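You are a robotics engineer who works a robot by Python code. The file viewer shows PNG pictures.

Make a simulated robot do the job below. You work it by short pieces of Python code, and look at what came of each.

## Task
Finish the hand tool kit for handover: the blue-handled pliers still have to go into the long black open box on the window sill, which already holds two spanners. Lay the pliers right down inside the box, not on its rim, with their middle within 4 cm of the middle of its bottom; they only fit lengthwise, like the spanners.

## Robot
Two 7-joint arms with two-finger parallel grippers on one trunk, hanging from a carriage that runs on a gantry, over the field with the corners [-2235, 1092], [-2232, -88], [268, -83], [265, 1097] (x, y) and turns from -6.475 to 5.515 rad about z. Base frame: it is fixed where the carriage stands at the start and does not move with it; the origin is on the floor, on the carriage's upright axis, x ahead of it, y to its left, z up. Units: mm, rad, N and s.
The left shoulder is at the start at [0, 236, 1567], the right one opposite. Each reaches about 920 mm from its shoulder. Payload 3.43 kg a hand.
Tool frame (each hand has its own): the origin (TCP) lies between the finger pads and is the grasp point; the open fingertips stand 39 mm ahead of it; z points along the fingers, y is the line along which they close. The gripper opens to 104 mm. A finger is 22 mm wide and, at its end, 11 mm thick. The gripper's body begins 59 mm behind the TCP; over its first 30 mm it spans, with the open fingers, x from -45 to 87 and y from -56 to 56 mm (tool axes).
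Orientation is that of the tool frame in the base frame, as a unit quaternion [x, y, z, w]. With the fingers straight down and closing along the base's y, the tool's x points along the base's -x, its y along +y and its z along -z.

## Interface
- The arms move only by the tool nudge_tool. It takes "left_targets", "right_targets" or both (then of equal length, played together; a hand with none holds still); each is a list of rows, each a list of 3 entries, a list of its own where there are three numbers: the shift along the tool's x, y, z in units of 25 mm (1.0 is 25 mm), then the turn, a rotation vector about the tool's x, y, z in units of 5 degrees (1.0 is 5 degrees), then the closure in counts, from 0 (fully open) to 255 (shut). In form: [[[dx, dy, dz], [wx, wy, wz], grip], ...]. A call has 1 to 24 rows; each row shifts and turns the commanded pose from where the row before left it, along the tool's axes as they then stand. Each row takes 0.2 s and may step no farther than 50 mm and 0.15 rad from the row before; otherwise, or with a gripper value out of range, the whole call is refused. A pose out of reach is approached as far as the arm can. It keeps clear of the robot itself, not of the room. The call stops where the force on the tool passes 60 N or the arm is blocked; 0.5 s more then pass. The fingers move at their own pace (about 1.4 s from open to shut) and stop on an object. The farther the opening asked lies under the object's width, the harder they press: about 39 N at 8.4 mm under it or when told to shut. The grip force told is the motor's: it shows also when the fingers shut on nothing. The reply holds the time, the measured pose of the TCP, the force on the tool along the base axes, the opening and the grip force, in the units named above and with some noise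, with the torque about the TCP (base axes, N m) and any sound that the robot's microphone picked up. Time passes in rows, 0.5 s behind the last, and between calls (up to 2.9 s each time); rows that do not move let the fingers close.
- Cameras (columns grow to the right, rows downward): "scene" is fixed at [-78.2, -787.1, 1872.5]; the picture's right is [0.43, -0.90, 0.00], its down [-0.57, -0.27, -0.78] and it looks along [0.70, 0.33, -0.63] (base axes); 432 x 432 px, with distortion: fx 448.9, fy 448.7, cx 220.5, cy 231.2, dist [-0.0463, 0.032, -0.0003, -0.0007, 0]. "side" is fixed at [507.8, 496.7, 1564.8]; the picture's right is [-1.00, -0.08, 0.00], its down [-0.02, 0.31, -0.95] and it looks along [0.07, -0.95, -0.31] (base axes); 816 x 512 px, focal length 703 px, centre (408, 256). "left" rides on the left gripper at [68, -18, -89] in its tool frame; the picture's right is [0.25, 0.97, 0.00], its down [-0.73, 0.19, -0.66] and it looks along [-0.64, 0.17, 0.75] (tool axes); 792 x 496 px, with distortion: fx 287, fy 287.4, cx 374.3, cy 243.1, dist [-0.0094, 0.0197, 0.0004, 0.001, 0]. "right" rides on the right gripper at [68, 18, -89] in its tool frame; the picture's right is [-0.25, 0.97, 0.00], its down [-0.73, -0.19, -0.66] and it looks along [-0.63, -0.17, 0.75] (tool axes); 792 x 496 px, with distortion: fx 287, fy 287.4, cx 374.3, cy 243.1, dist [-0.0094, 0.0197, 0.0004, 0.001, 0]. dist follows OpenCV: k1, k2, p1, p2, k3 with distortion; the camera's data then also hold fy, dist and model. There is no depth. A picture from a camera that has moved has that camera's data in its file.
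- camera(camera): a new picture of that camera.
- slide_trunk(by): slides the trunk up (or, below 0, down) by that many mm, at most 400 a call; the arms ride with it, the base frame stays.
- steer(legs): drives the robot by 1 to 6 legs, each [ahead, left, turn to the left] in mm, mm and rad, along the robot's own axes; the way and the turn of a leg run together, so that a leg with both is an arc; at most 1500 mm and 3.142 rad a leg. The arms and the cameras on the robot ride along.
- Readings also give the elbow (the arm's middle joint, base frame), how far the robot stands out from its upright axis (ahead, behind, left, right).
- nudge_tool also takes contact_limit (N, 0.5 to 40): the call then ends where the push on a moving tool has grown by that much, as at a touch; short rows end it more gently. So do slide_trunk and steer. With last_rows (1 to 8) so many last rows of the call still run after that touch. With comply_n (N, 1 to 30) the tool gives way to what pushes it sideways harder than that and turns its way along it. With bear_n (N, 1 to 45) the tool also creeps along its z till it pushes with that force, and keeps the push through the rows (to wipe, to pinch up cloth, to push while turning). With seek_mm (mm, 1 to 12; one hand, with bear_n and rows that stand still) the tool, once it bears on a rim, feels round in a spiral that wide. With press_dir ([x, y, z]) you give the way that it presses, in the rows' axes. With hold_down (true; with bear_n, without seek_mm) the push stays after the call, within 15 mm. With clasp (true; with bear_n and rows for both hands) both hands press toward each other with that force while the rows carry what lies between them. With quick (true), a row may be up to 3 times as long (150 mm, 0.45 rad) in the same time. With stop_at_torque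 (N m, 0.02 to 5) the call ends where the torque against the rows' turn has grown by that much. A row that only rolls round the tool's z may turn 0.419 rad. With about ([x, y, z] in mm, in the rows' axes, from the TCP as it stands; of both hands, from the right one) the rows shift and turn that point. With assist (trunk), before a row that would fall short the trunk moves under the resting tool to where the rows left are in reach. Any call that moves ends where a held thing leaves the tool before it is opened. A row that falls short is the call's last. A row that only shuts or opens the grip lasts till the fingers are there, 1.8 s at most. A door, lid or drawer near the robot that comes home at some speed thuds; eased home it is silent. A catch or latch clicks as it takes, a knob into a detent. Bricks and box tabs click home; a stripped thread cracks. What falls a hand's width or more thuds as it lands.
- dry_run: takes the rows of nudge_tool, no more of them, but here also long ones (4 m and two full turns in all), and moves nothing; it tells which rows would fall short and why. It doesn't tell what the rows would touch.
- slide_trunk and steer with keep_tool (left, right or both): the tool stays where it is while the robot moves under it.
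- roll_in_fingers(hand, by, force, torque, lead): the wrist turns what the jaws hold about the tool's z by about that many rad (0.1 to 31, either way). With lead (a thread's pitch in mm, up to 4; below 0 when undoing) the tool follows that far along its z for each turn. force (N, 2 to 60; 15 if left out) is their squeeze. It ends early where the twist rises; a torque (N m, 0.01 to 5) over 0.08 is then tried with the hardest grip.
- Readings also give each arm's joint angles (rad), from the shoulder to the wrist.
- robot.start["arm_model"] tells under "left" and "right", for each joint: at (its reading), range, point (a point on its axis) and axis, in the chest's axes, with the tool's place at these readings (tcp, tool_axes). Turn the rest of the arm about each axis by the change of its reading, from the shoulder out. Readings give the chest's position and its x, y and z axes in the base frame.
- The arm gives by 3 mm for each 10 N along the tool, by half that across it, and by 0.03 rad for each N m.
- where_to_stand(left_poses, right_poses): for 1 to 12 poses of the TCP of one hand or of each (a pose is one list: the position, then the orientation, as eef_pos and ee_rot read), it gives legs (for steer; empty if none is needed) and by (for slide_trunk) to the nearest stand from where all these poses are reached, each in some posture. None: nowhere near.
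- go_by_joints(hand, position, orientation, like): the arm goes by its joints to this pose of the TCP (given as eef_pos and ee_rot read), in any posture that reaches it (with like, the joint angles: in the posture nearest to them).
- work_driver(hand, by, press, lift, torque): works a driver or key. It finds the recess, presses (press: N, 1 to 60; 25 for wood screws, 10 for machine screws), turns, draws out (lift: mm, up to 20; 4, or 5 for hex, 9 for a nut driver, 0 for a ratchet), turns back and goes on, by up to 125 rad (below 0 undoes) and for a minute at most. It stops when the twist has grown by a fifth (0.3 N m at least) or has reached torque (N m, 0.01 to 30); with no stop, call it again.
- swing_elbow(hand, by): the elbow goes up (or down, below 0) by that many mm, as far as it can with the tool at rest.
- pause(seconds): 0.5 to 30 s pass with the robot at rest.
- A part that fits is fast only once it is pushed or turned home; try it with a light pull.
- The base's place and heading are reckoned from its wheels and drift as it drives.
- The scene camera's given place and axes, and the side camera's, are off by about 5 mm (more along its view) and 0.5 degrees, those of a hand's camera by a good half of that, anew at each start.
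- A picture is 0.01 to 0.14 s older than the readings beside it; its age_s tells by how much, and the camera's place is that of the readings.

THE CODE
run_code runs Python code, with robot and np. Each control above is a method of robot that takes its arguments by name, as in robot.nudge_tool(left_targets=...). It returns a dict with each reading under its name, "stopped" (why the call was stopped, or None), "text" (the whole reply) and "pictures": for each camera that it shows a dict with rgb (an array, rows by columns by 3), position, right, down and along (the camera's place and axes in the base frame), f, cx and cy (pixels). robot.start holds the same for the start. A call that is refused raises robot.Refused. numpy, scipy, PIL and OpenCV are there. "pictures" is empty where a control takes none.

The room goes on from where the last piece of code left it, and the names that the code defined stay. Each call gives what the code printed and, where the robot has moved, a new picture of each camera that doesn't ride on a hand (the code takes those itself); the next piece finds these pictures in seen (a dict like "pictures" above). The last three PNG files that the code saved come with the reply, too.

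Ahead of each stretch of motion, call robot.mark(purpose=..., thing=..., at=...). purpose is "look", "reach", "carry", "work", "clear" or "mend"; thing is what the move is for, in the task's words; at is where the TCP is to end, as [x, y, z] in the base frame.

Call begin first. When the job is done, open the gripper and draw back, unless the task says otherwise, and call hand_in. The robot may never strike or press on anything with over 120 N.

Request:
begin()

```text
The code runs in /workdir/runs/start0.
clock: 0.0
left_eef_pos: [547.3, -57.1, 1312.0]
left_ee_rot: [0.0, 1.0, 0.0, 0.0]
left_ft_force: [0.4, -0.2, 0.9]
left_ft_torque: [0.0, -0.01, 0.01]
left_width: 104.1
left_gripper_force: 0.1
left_joint angles: [-0.492, 1.031, -0.349, 1.377, 1.847, 2.861, 2.339]
left_elbow: [237.9, 107.2, 1383.4]
right_eef_pos: [244.2, -322.1, 1148.9]
right_ee_rot: [0.0, 1.0, 0.0, 0.001]
right_ft_force: [0.1, 0.4, 1.1]
right_ft_torque: [0.0, 0.0, -0.04]
right_width: 103.9
right_gripper_force: 0.0
right_joint angles: [0.335, -0.747, 0.511, 2.124, 2.22, 2.417, 1.885]
right_elbow: [-105.7, -199.8, 1282.0]
trunk travel left (down, up): [-580.0, 60.0]
robot x, y, heading: [0.2, 0.4, 0.007]
stands out: [610.0, 191.0, 332.0, 387.0]
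chest position: [0.4, 1.2, 1566.7]
chest axes: [[1.0, 0.0, 0.0], [0.0, 1.0, 0.0], [0.0, 0.0, 1.0]]
at 0 s; pictures: scene, side
```

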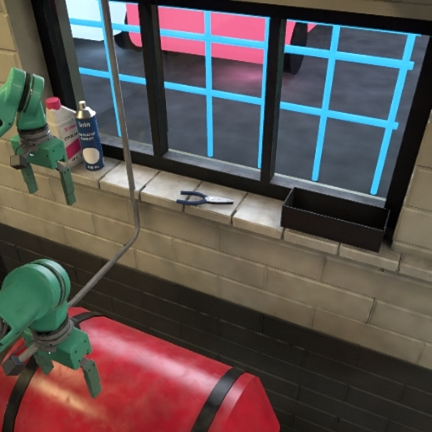

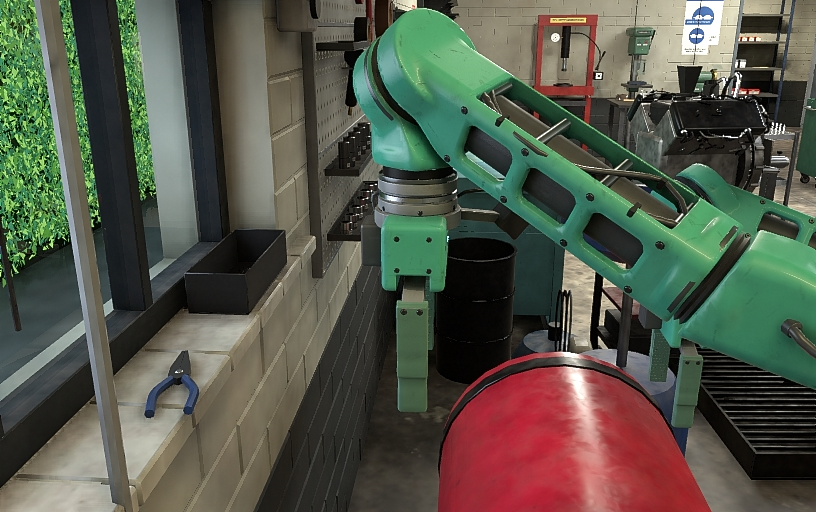

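```python
import numpy as np, cv2
from PIL import Image
print(robot.start.keys())
print(robot.start['arm_model'])
P={}
for c in ['scene','side','left','right']:
    r=robot.camera(camera=c)
    p=r['pictures'][c]; P[c]=p
    print(c,{k:v for k,v in p.items() if k!='rgb'})
Image.fromarray(P['scene']['rgb']).resize((1296,1296),Image.LANCZOS).save('scene.png')
Image.fromarray(P['left']['rgb']).resize((1584,992),Image.LANCZOS).save('left.png')
Image.fromarray(P['right']['rgb']).resize((1584,992),Image.LANCZOS).save('right.png')
```

```text
dict_keys(['stopped', 'text', 'clock', 'left_eef_pos', 'left_ee_rot', 'left_ft_force', 'left_ft_torque', 'left_width', 'left_gripper_force', 'left_joint angles', 'left_elbow', 'right_eef_pos', 'right_ee_rot', 'right_ft_force', 'right_ft_torque', 'right_width', 'right_gripper_force', 'right_joint angles', 'right_elbow', 'trunk travel left (down, up)', 'robot x, y, heading', 'stands out', 'chest position', 'chest axes', 'pictures', 'arm_model'])
{'left': {'at': [-0.49218, 1.03219, -0.34819, 1.37637, 1.84691, 2.8599, 2.33909], 'range': [[-1.8675, 1.8675], [-1.15192, 2.16421], [-0.45379, 1.65806], [0.03491, 2.56563], [-2.86234, 2.86234], [-2.86234, 2.86234], [-3.00197, 3.00197]], 'point': [[0.0, 235.9, 102.8], [0.0, 235.9, 0.0], [122.3, 170.3, -82.9], [238.0, 108.3, -184.5], [347.3, 49.7, -161.0], [546.5, -57.1, -40.6], [546.5, -57.1, -110.6]], 'axis': [[0.0, 0.0, 1.0], [-0.4725, -0.8813, 0.0], [-0.4725, -0.8813, 0.0], [-0.4725, -0.8813, 0.0], [-0.7778, 0.417, -0.4702], [-0.6227, 0.6018, 0.5001], [-0.0001, 0.0, 1.0]], 'slides': [False, False, False, False, False, False, False], 'tcp': [546.5, -57.1, -255.1], 'tool_axes': [[-1.0, 0.0, -0.0001], [0.0, 1.0, 0.0], [0.0001, 0.0, -1.0]]}, 'right': {'at': [0.33475, -0.74752, 0.51121, 2.12459, 2.22006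, 2.41711, 1.88513], 'range': [[-1.8675, 1.8675], [-1.15192, 2.16421], [-0.45379, 1.65806], [0.03491, 2.56563], [-2.86234, 2.86234], [-2.86234, 2.86234], [-3.00197, 3.00197]], 'point': [[0.0, -235.9, 102.8], [0.0, -235.9, 0.0], [-103.8, -199.8, -118.6], [-105.1, -199.3, -284.6], [14.1, -240.8, -282.6], [243.8, -320.7, -202.7], [243.9, -320.7, -272.7]], 'axis': [[0.0, 0.0, -1.0], [-0.3286, -0.9445, 0.0], [-0.3286, -0.9445, 0.0], [-0.3286, -0.9445, 0.0], [0.8973, -0.3122, 0.3121], [0.8241, 0.2676, -0.4992], [0.001, 0.0005, -1.0]], 'slides': [False, False, False, False, False, False, False], 'tcp': [244.1, -320.6, -417.1], 'tool_axes': [[-1.0, 0.0005, -0.001], [0.0005, 1.0, 0.0005], [0.001, 0.0005, -1.0]]}}
scene {'position': array([ -78.2, -787.1, 1872.5]), 'right': array([ 0.4264, -0.9045,  0.    ]), 'down': array([-0.569 , -0.2683, -0.7773]), 'along': array([ 0.7031,  0.3315, -0.6291]), 'f': 448.9, 'cx': 220.5, 'cy': 231.2, 'fy': 448.7, 'dist': array([-0.0463,  0.032 , -0.0003, -0.0007,  0.    ]), 'model': 'radial', 'age_s': 0.019}
side {'position': array([ 507.8,  496.7, 1564.8]), 'right': array([-0.9969, -0.0785,  0.    ]), 'down': array([-0.0243,  0.3089, -0.9508]), 'along': array([ 0.0746, -0.9478, -0.3099]), 'f': 703.4, 'cx': 408.0, 'cy': 256.0, 'age_s': 0.034}
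left {'position': array([ 478.8,  -75.5, 1400.7]), 'right': array([-2.507e-01,  9.681e-01,  2.000e-04]), 'down': array([0.7307, 0.1891, 0.656 ]), 'along': array([ 0.6351,  0.1647, -0.7547]), 'f': 287.0, 'cx': 374.3, 'cy': 243.1, 'fy': 287.4, 'dist': array([-0.0094,  0.0197,  0.0004,  0.001 ,  0.    ]), 'model': 'radial', 'age_s': 0.032}
right {'position': array([ 175.7, -302.4, 1239. ]), 'right': array([0.2537, 0.9673, 0.0013]), 'down': array([ 0.729 , -0.1921,  0.657 ]), 'along': array([ 0.6358, -0.1657, -0.7539]), 'f': 287.0, 'cx': 374.3, 'cy': 243.1, 'fy': 287.4, 'dist': array([-0.0094,  0.0197,  0.0004,  0.001 ,  0.    ]), 'model': 'radial', 'age_s': 0.02}
at 0 s; pictures: scene.png, left.png, right.png
```

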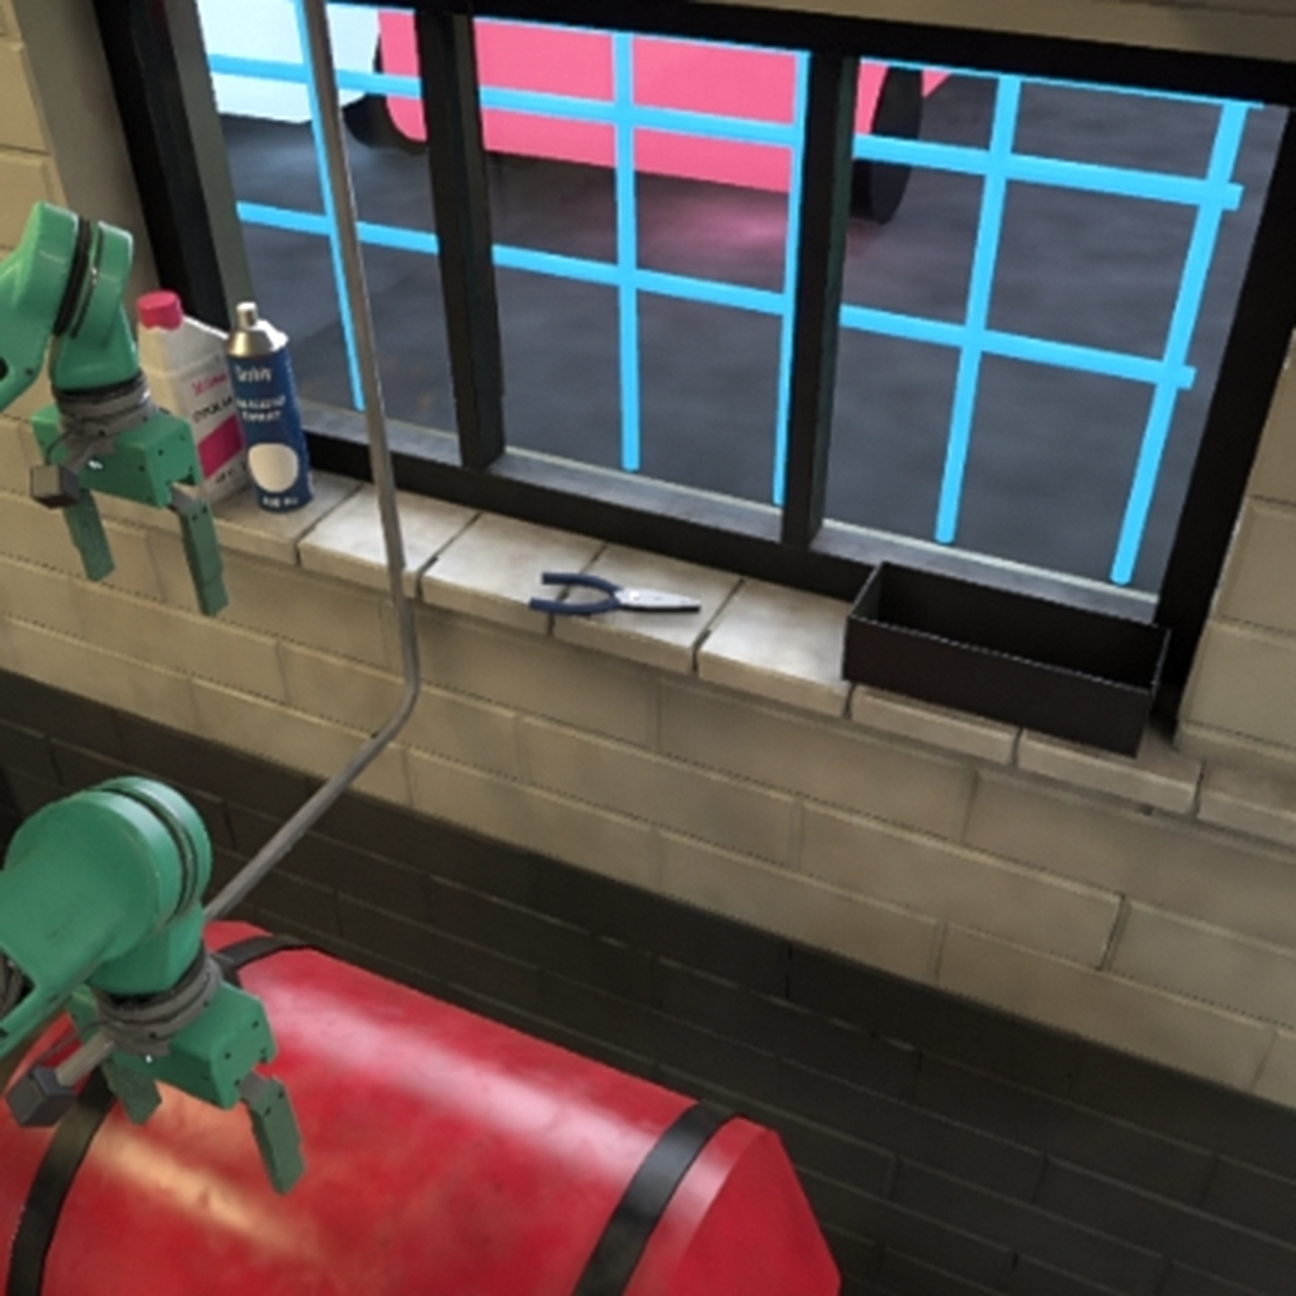

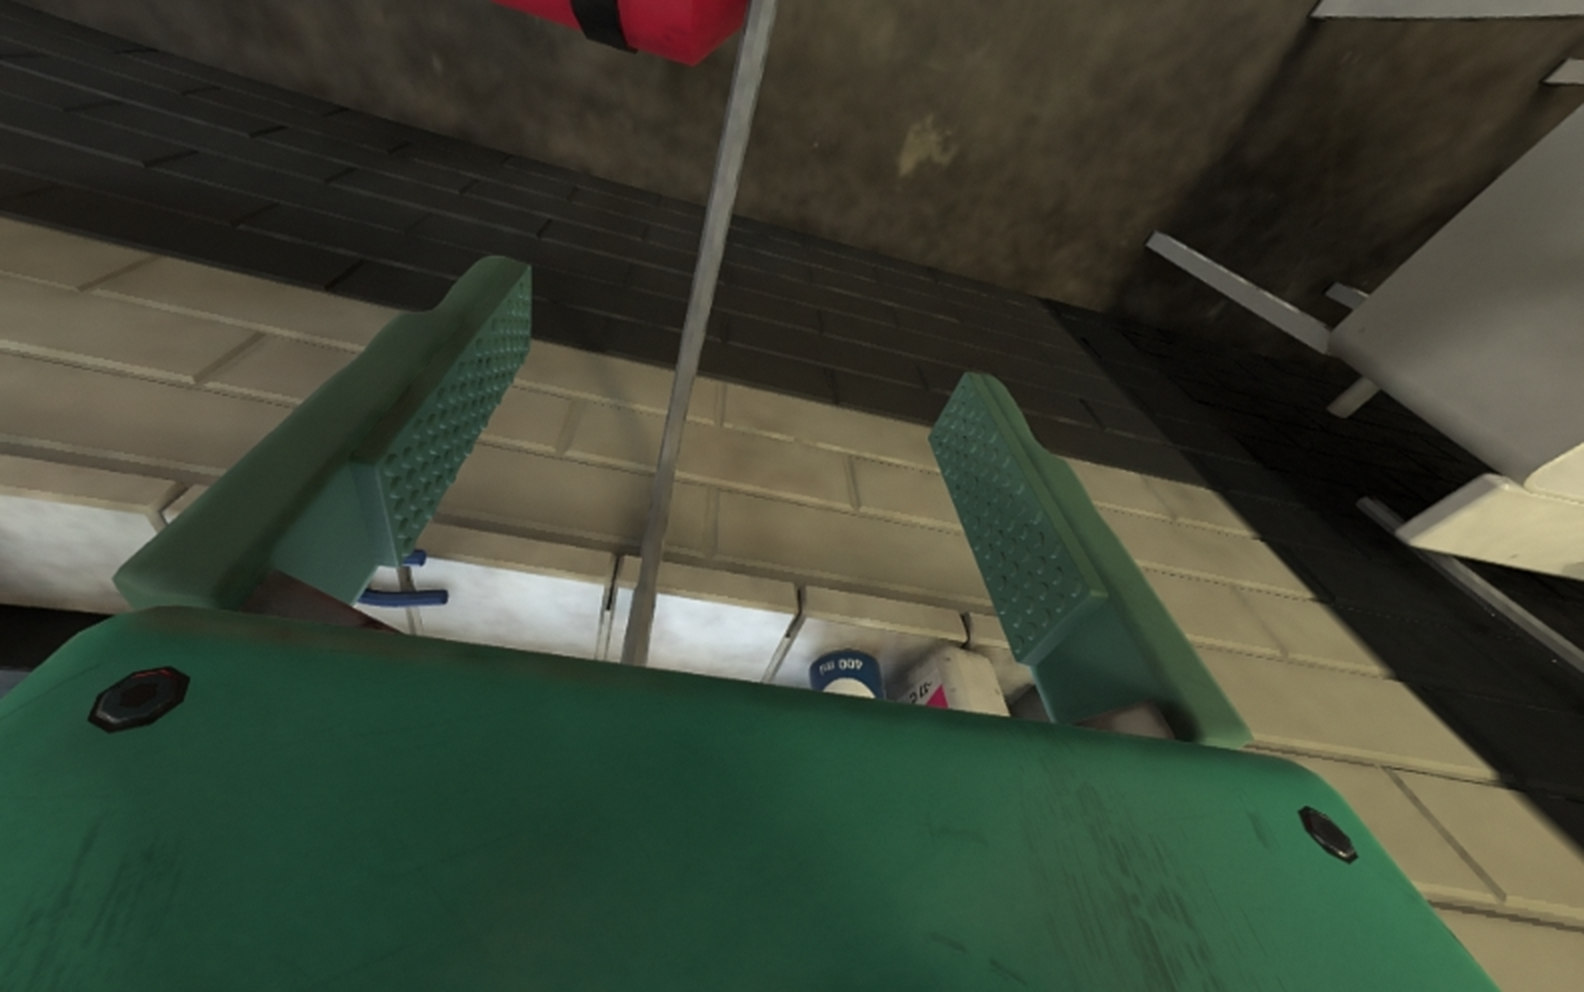

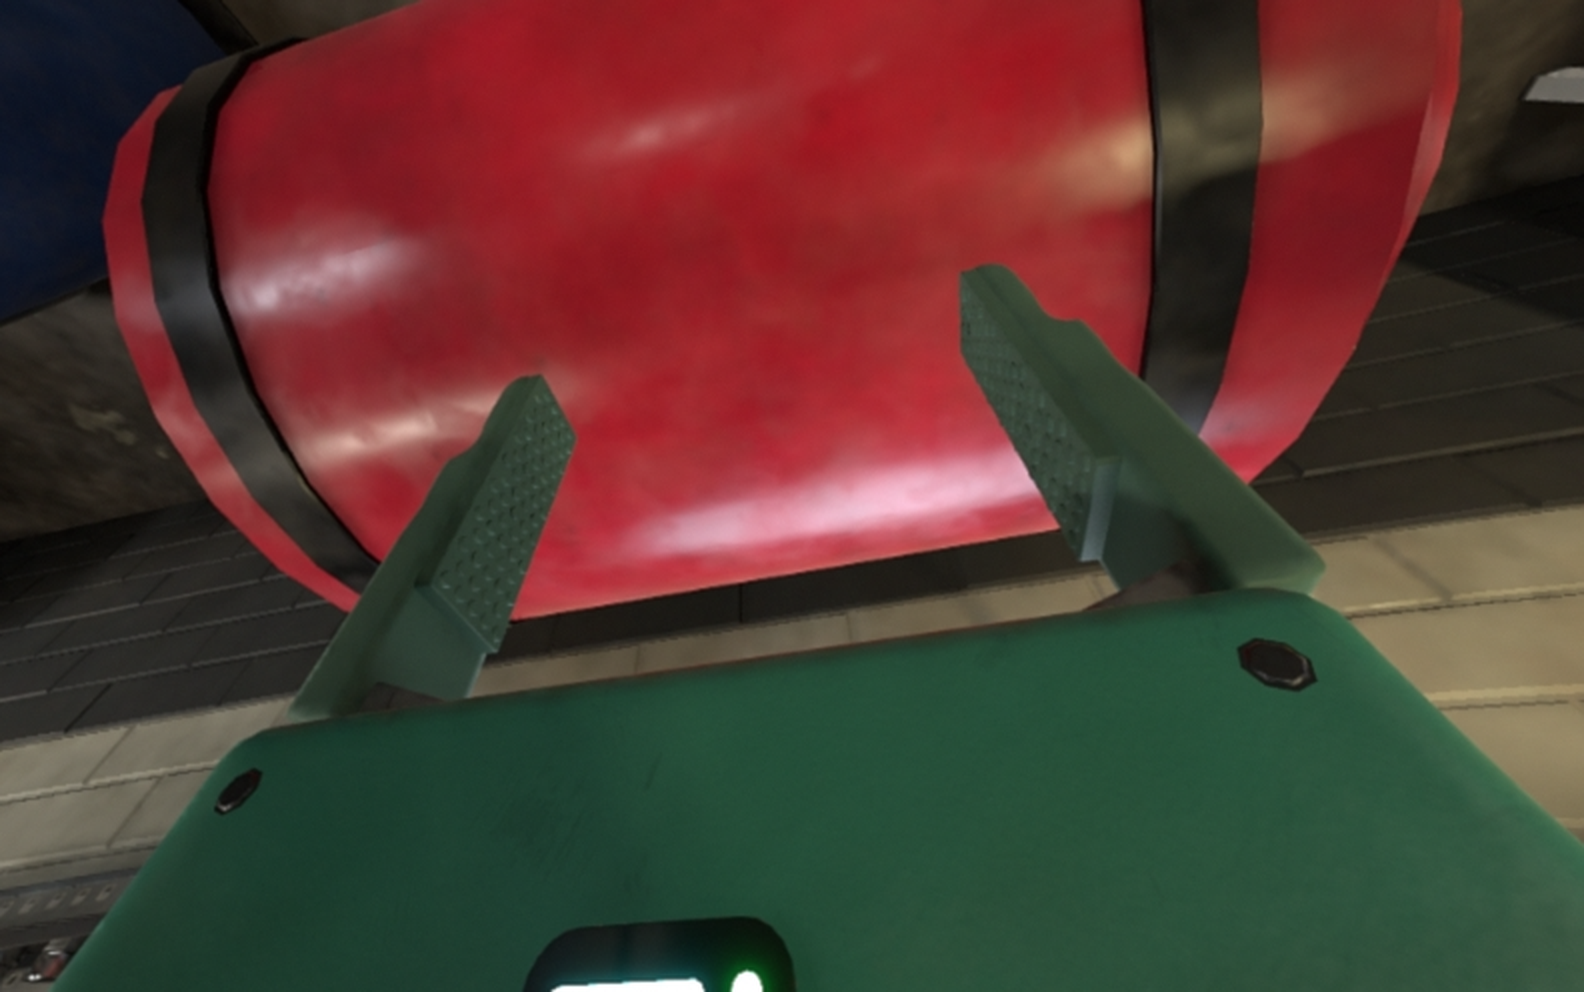

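```python
def crop(p,box,s,name):
    im=Image.fromarray(p['rgb']).crop(box); im=im.resize((im.width*s,im.height*s),Image.BICUBIC)
    a=np.array(im)
    for x in range((box[0]//10+1)*10,box[2],10):
        X=int((x-box[0]+0.5)*s); cv2.line(a,(X,0),(X,8),(255,255,0),1); cv2.putText(a,str(x),(X-12,20),0,0.4,(255,255,0),1)
    for y in range((box[1]//10+1)*10,box[3],10):
        Y=int((y-box[1]+0.5)*s); cv2.line(a,(0,Y),(8,Y),(255,255,0),1); cv2.putText(a,str(y),(10,Y+4),0,0.4,(255,255,0),1)
    Image.fromarray(a).save(name)
def avg(c,n=8):
    ps=[robot.camera(camera=c)['pictures'][c] for i in range(n)]
    p=dict(ps[-1]); p['rgb']=np.mean([q['rgb'].astype(float) for q in ps],0).round().astype(np.uint8); return p
for c in ['scene','side']: P[c]=avg(c)
def gam(p,g=0.55):
    q=dict(p); q['rgb']=(255*(p['rgb']/255.)**g).astype(np.uint8); return q
crop(P['scene'],(165,170,255,230),14,'a.png')
crop(P['side'],(120,335,230,435),10,'b.png')
crop(gam(P['scene']),(265,170,405,270),9,'c.png')
```

```text
at 0 s; pictures: a.png, b.png, c.png
```

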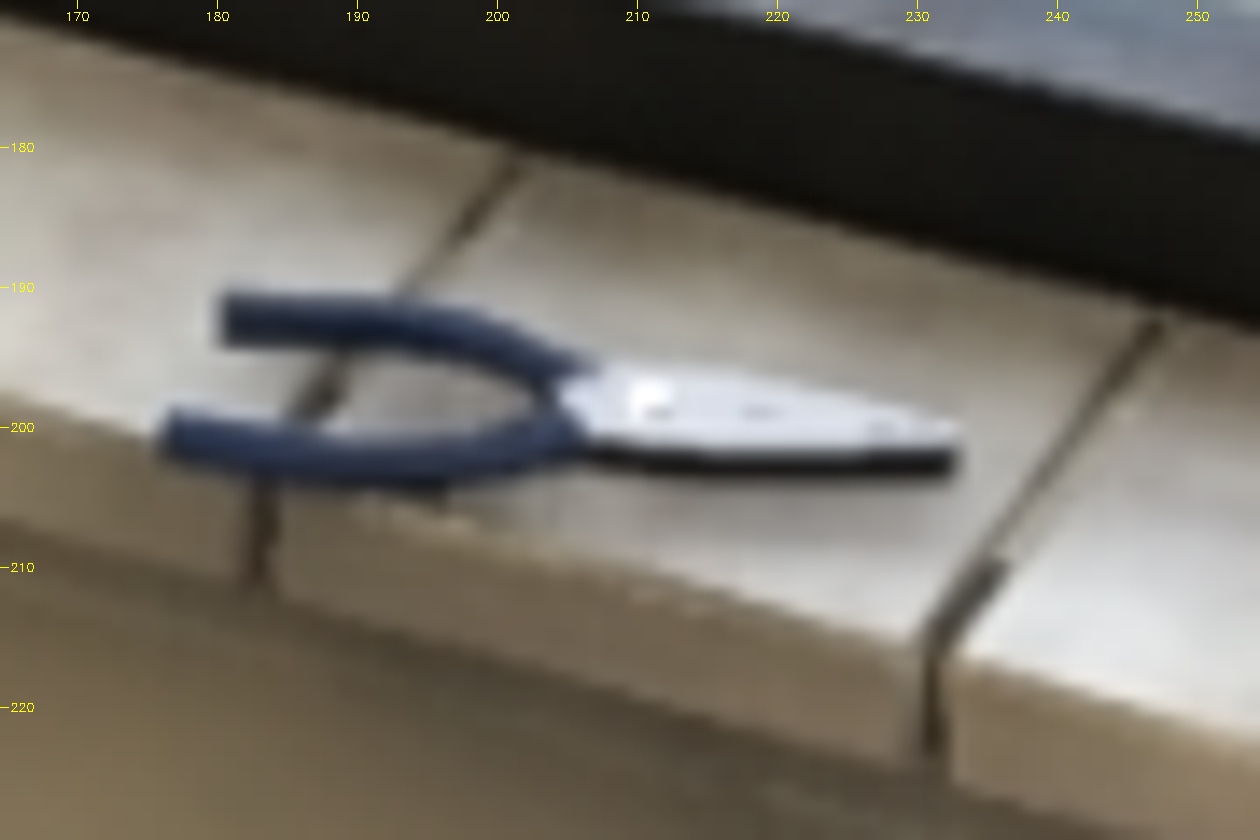

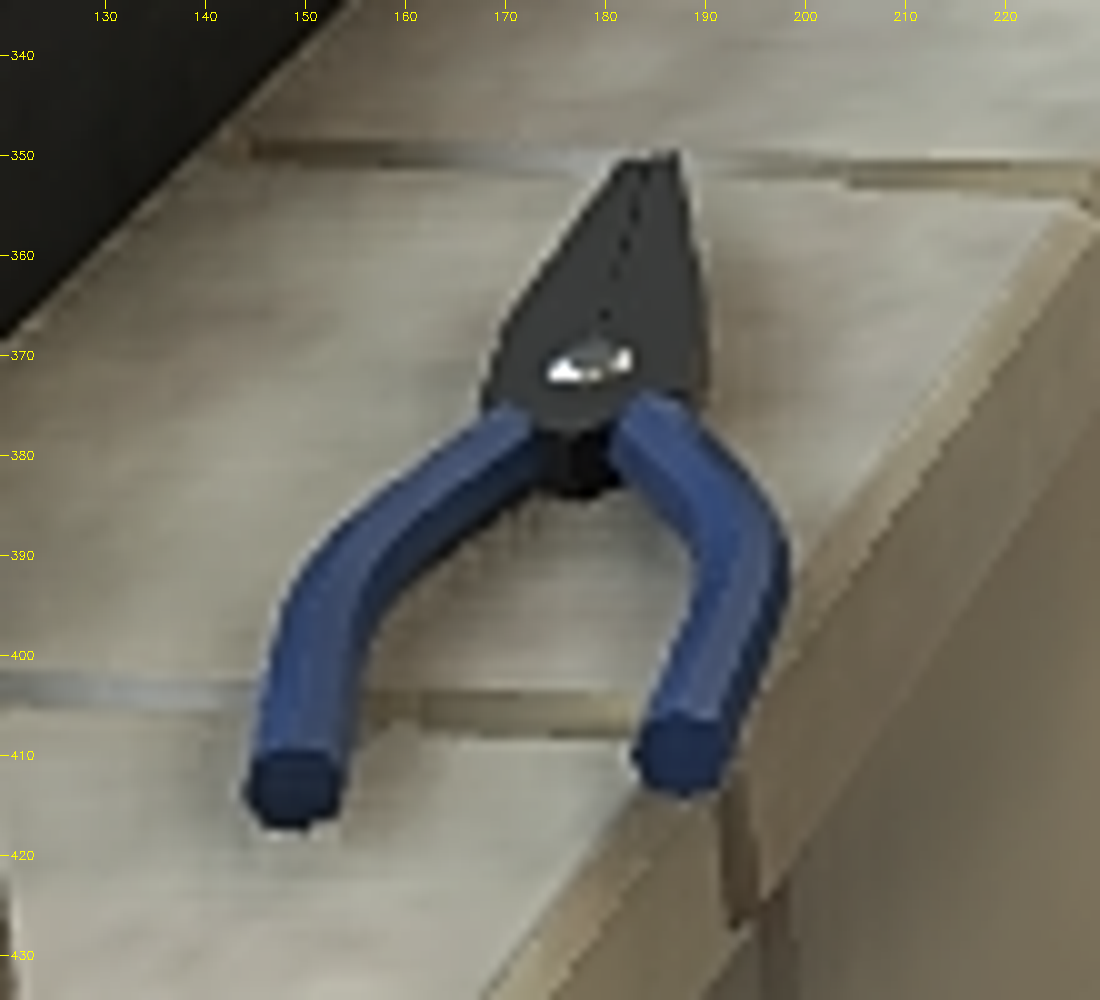

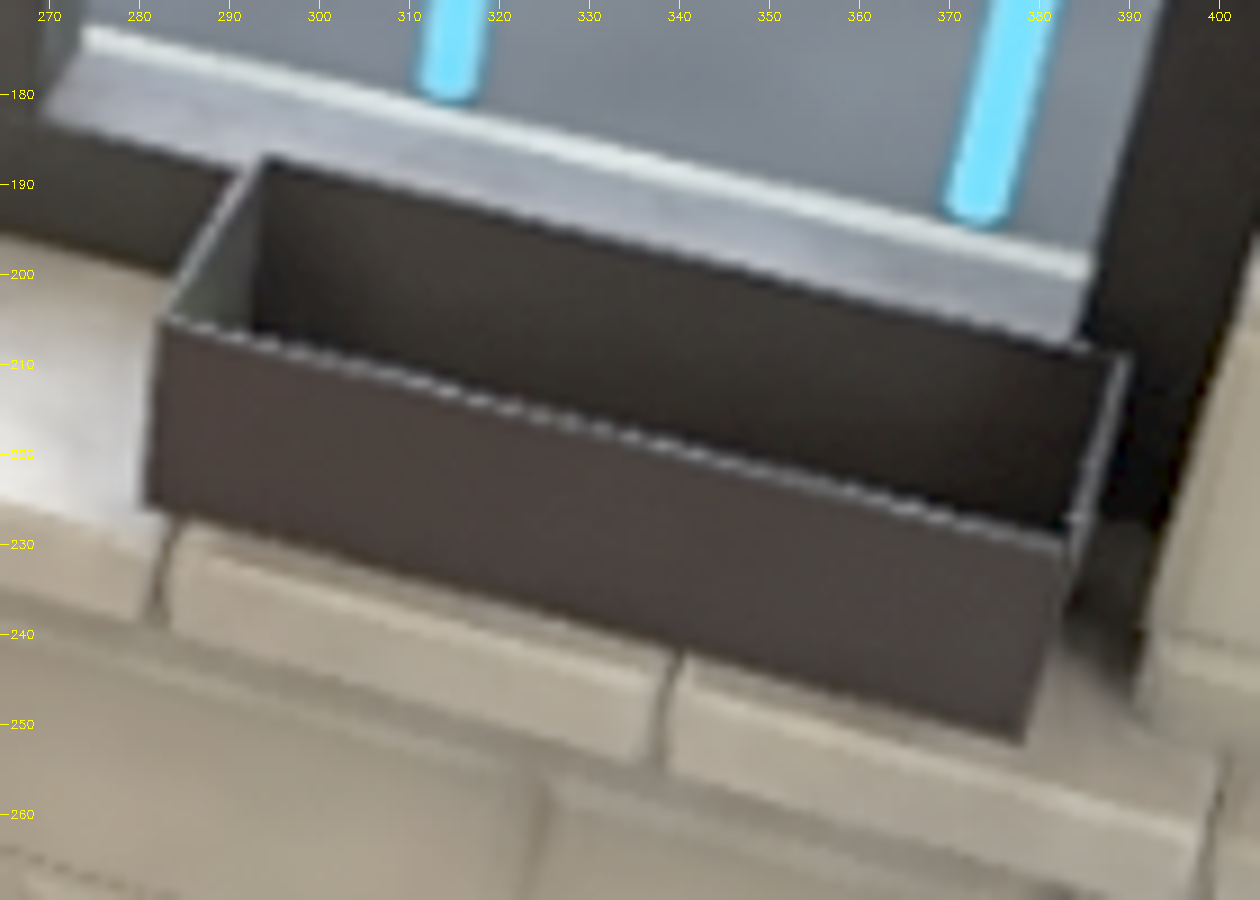

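```python
crop(gam(P['side']),(170,215,320,330),8,'a.png')
crop(gam(P['side'],0.7),(0,0,400,512),3,'b.png')
```

```text
at 0 s; pictures: a.png, b.png
```

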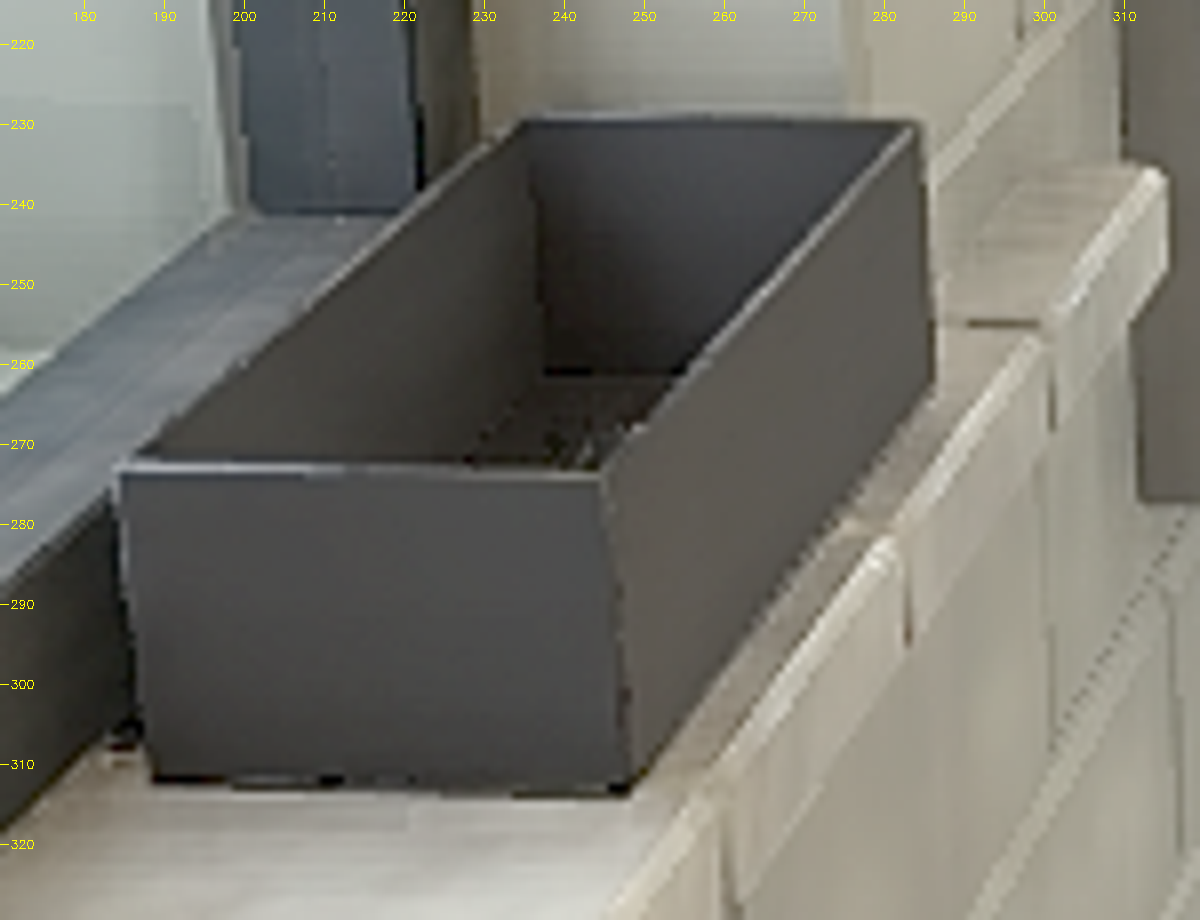

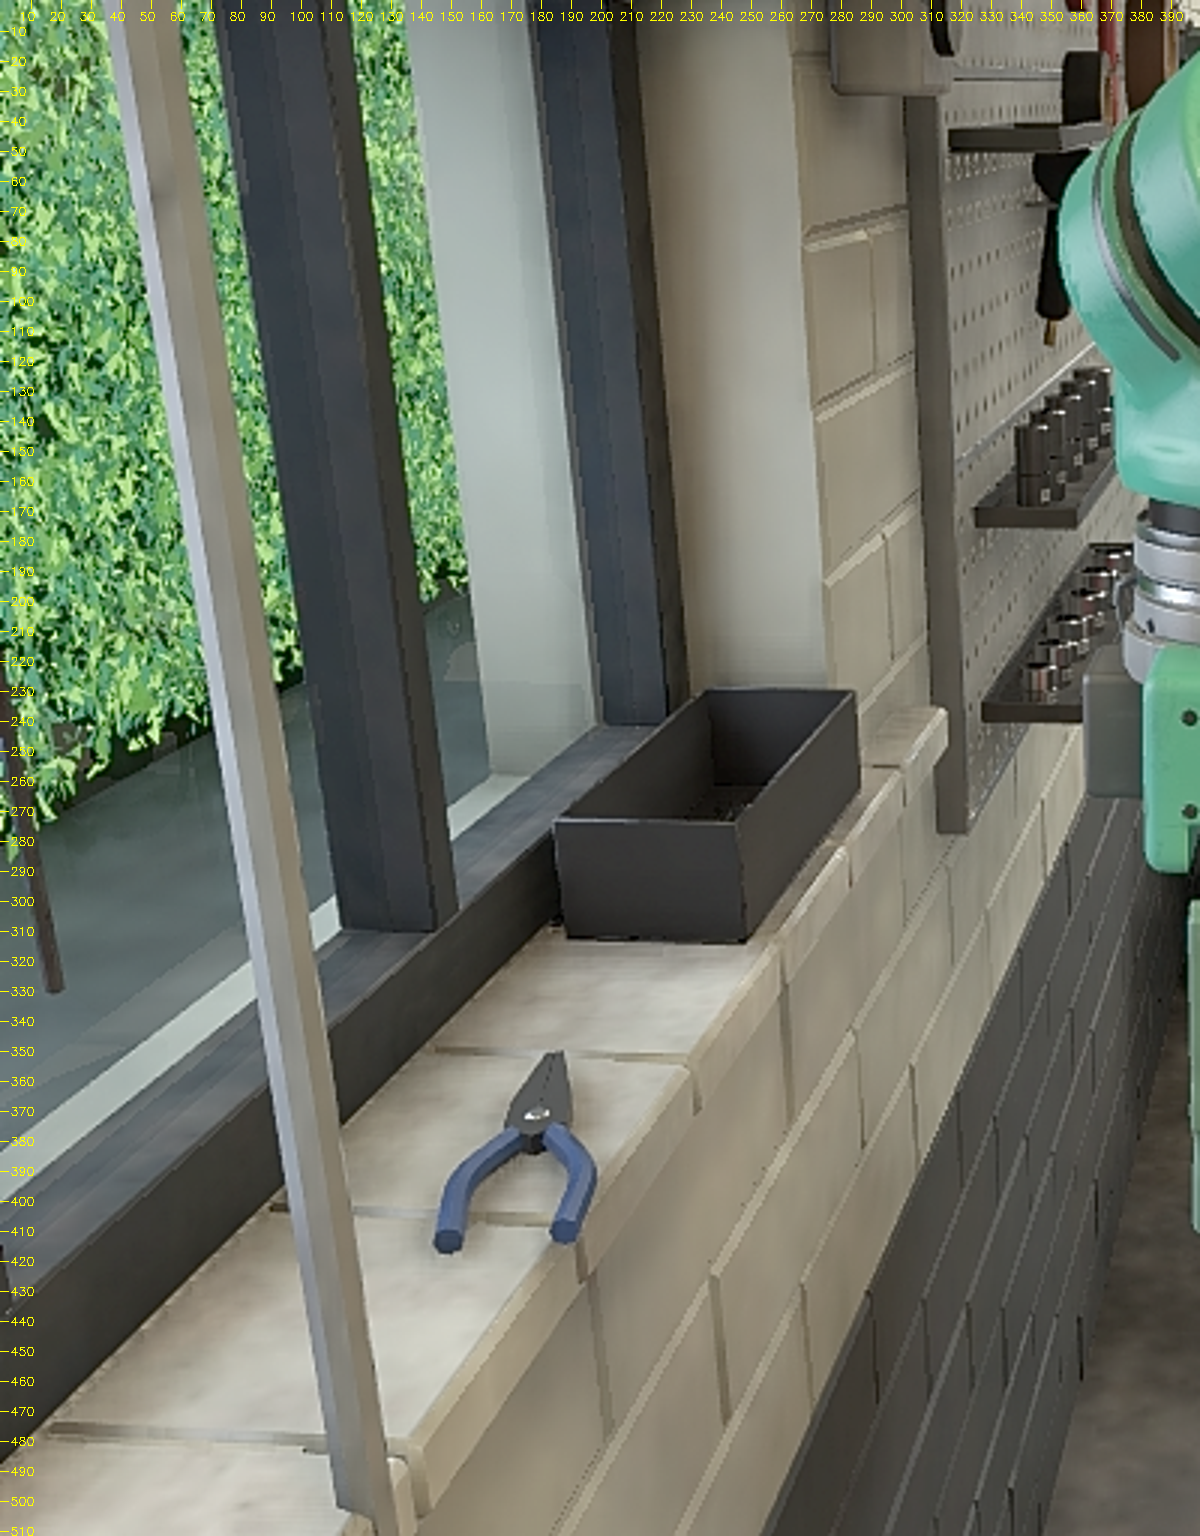

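```python
def ray(p,u,v):
    K=np.array([[p['f'],0,p['cx']],[0,p.get('fy',p['f']),p['cy']],[0,0,1.]])
    d=np.array(p.get('dist',np.zeros(5)),float)
    x,y=cv2.undistortPoints(np.array([[[u,v]]],float),K,d)[0,0]
    r=x*np.array(p['right'])+y*np.array(p['down'])+np.array(p['along'])
    return np.array(p['position'],float),r/np.linalg.norm(r)
def proj(p,X):
    X=np.atleast_2d(np.array(X,float))-p['position']
    c=np.stack([X@p['right'],X@p['down'],X@p['along']],1)
    K=np.array([[p['f'],0,p['cx']],[0,p.get('fy',p['f']),p['cy']],[0,0,1.]])
    return cv2.projectPoints(c,np.zeros(3),np.zeros(3),K,np.array(p.get('dist',np.zeros(5)),float))[0][:,0]
def tri(*obs):
    A=np.zeros((3,3));b=np.zeros(3);rs=[]
    for p,(u,v) in obs:
        o,d=ray(p,u,v);M=np.eye(3)-np.outer(d,d);A+=M;b+=M@o;rs.append((o,M))
    X=np.linalg.solve(A,b);return X.round(1),[round(float(np.linalg.norm(M@(X-o))),1) for o,M in rs]
def onz(p,uv,z):
    o,d=ray(p,*uv);return (o+d*(z-o[2])/d[2]).round(1)
def onx(p,uv,x):
    o,d=ray(p,*uv);return (o+d*(x-o[0])/d[0]).round(1)
S,D=P['scene'],P['side']
pts={'tip':((232.7,200.5),(184.3,350.2)),'rivet':((210.8,197.7),(178.5,370.3)),'hfar':((180.3,192.4),(148.8,413.3)),'hnear':((176.3,200.6),(187.3,410.2)),
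'b_nl':((282.4,205.3),(244.6,274.3)),'b_fl':((293.5,186.5),(184.3,272.8)),'b_fr':((390,209),(235.3,229.2)),'b_nr':((384,231),(284.3,229.7)),'b_nl0':((280.5,226),(248.3,314)),'b_nr0':((378.3,252.3),(286.5,262.5)),
'joint2 back':((247.5,192),(142,349)),'joint2 front':((231.5,215),(228,353)),'joint1 back':((202,180.5),(89,401.5)),
'mullion':((269,182.5),(152,302)),'mullion2':((260.5,180.5),(144.5,310))}
for k,(a,b) in pts.items(): print(k,*tri((S,a),(D,b)))
print('hfar L',tri((S,pts['hfar'][0]),(D,pts['hfar'][1]),(P['left'],(223,298))))
print('hnear L',tri((S,pts['hnear'][0]),(D,pts['hnear'][1]),(P['left'],(212,278.5))))
print('hfar L',tri((D,pts['hfar'][1]),(P['left'],(223,298))))
print('hnear L',tri((D,pts['hnear'][1]),(P['left'],(212,278.5))))
```

```text
tip [ 889.2 -369.9 1134.3] [0.8, 0.8]
rivet [ 872.9 -308.1 1135.7] [0.6, 0.6]
hfar [ 869.6 -209.7 1129. ] [1.8, 1.8]
hnear [ 827.1 -220.2 1129.2] [1.4, 1.4]
b_nl [ 847.6 -528.5 1192.4] [0.2, 0.2]
b_fl [ 944.9 -527.  1192.6] [0.4, 0.4]
b_fr [ 945.8 -785.9 1193.3] [2.1, 2.1]
b_nr [ 848.9 -787.  1193.2] [1.0, 1.0]
b_nl0 [ 846.9 -529.4 1124.3] [0.0, 0.0]
b_nr0 [ 848.4 -788.3 1125.6] [0.6, 0.6]
joint2 back [ 959.1 -386.9 1125.6] [0.6, 0.6]
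joint2 front [ 835.2 -389.9 1123.7] [0.8, 0.8]
joint1 back [ 957.8 -236.2 1126.2] [1.2, 1.2]
mullion [ 965.8 -449.1 1172.6] [0.9, 0.9]
mullion2 [ 966.1 -422.6 1171.1] [0.3, 0.3]
hfar L (array([ 869.7, -209.6, 1129.2]), [1.9, 1.6, 0.4])
hnear L (array([ 827.2, -220.3, 1129.5]), [1.7, 1.2, 0.5])
hfar L (array([ 870.4, -209.7, 1129.8]), [0.6, 0.6])
hnear L (array([ 828.1, -220.9, 1129.7]), [0.3, 0.3])
at 0 s; pictures: none, as the robot has not moved
```

```python
from scipy.spatial.transform import Rotation as Rot
def qd(phi): 
    a=np.radians(phi)/2; return [float(np.cos(a)),float(np.sin(a)),0.,0.]
poses=[[872,-306,1250]+qd(284.7),[872,-306,1168]+qd(284.7),[897,-672,1275]+qd(270),[897,-672,1175]+qd(270)]
r=robot.where_to_stand(right_poses=poses); print(r['text'])
# pipe: planes through lines
def plane(p,a,b):
    o,d1=ray(p,*a);_,d2=ray(p,*b);n=np.cross(d1,d2);n/=np.linalg.norm(n);return n,n@o
n,c=plane(D,(47,0),(120,490))
for uv in [(105,0),(120,100),(132,190),(137,228)]:
    o,d=ray(S,*uv);print('pipe',(o+d*(c-n@o)/(n@d)).round())
n,c=plane(P['left'],(381,0),(345,180))
for uv in [(130,243),(100,275),(72,302)]:
    o,d=ray(S,*uv);print('pipe low',(o+d*(c-n@o)/(n@d)).round())
print('jamb bottom',onz(S,(391,247),1124), 'window top',onx(S,(284,19),966),onx(S,(400,17),966))
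for v,u in [(0,263),(100,269),(225,276)]:
    o,d=ray(D,u,v);print('jamb edge',(o+d*(-825-o[1])/d[1]).round())
print('glass',onz(S,(273,174),1172),onz(D,(198,241),1172))
for uv in [(277,30),(316,30)]:
    for y in (-900,-1000):
        o,d=ray(D,*uv);print('switch box',(o+d*(y-o[1])/d[1]).round())
print('left tcp in side',proj(D,[[547.3,-57.1+57,1312-39],[547.3,-57.1-57,1312-39],[244.2,-322.1+57,1148.9-39],[244.2,-322.1-57,1148.9-39]]))
print('in scene',proj(S,[[547.3,-57.1+57,1312-39],[547.3,-57.1-57,1312-39],[244.2,-322.1+57,1148.9-39],[244.2,-322.1-57,1148.9-39]]))
crop(D,(340,140,540,430),5,'a.png')
crop(S,(0,110,100,220),11,'b.png')
crop(S,(0,300,120,410),10,'c.png')
```

```text
legs: [[267.6, -79.5, 0.0], [0.0, 0.0, 0.524]]
by: -100.0
pipe [ 834.  -62. 1643.]
pipe [ 835.  -63. 1400.]
pipe [ 833.  -61. 1115.]
pipe [832. -59. 968.]
pipe low [782. -63. 944.]
pipe low [623. -64. 944.]
pipe low [498. -66. 952.]
jamb bottom [ 886.1 -814.4 1124. ] window top [ 966.  -454.1 1612.3] [ 966.  -701.5 1643.1]
jamb edge [ 874. -825. 1611.]
jamb edge [ 874. -825. 1434.]
jamb edge [ 875. -825. 1191.]
glass [1013.4 -443.6 1172. ] [1013.3 -765.9 1172. ]
switch box [ 870. -900. 1559.]
switch box [  896. -1000.  1558.]
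switch box [ 794. -900. 1559.]
switch box [  815. -1000.  1558.]
left tcp in side [[407.52784003 409.36263191]
 [416.96681204 347.87049146]
 [677.05504257 425.81859408]
 [653.11490963 380.49689255]]
in scene [[ 36.28456139 189.37956719]
 [ 73.48028432 200.90713725]
 [ 51.1153935  367.32824946]
 [ 97.90969966 389.76385337]]
at 0 s; pictures: scene, side, a.png, b.png, c.png
```

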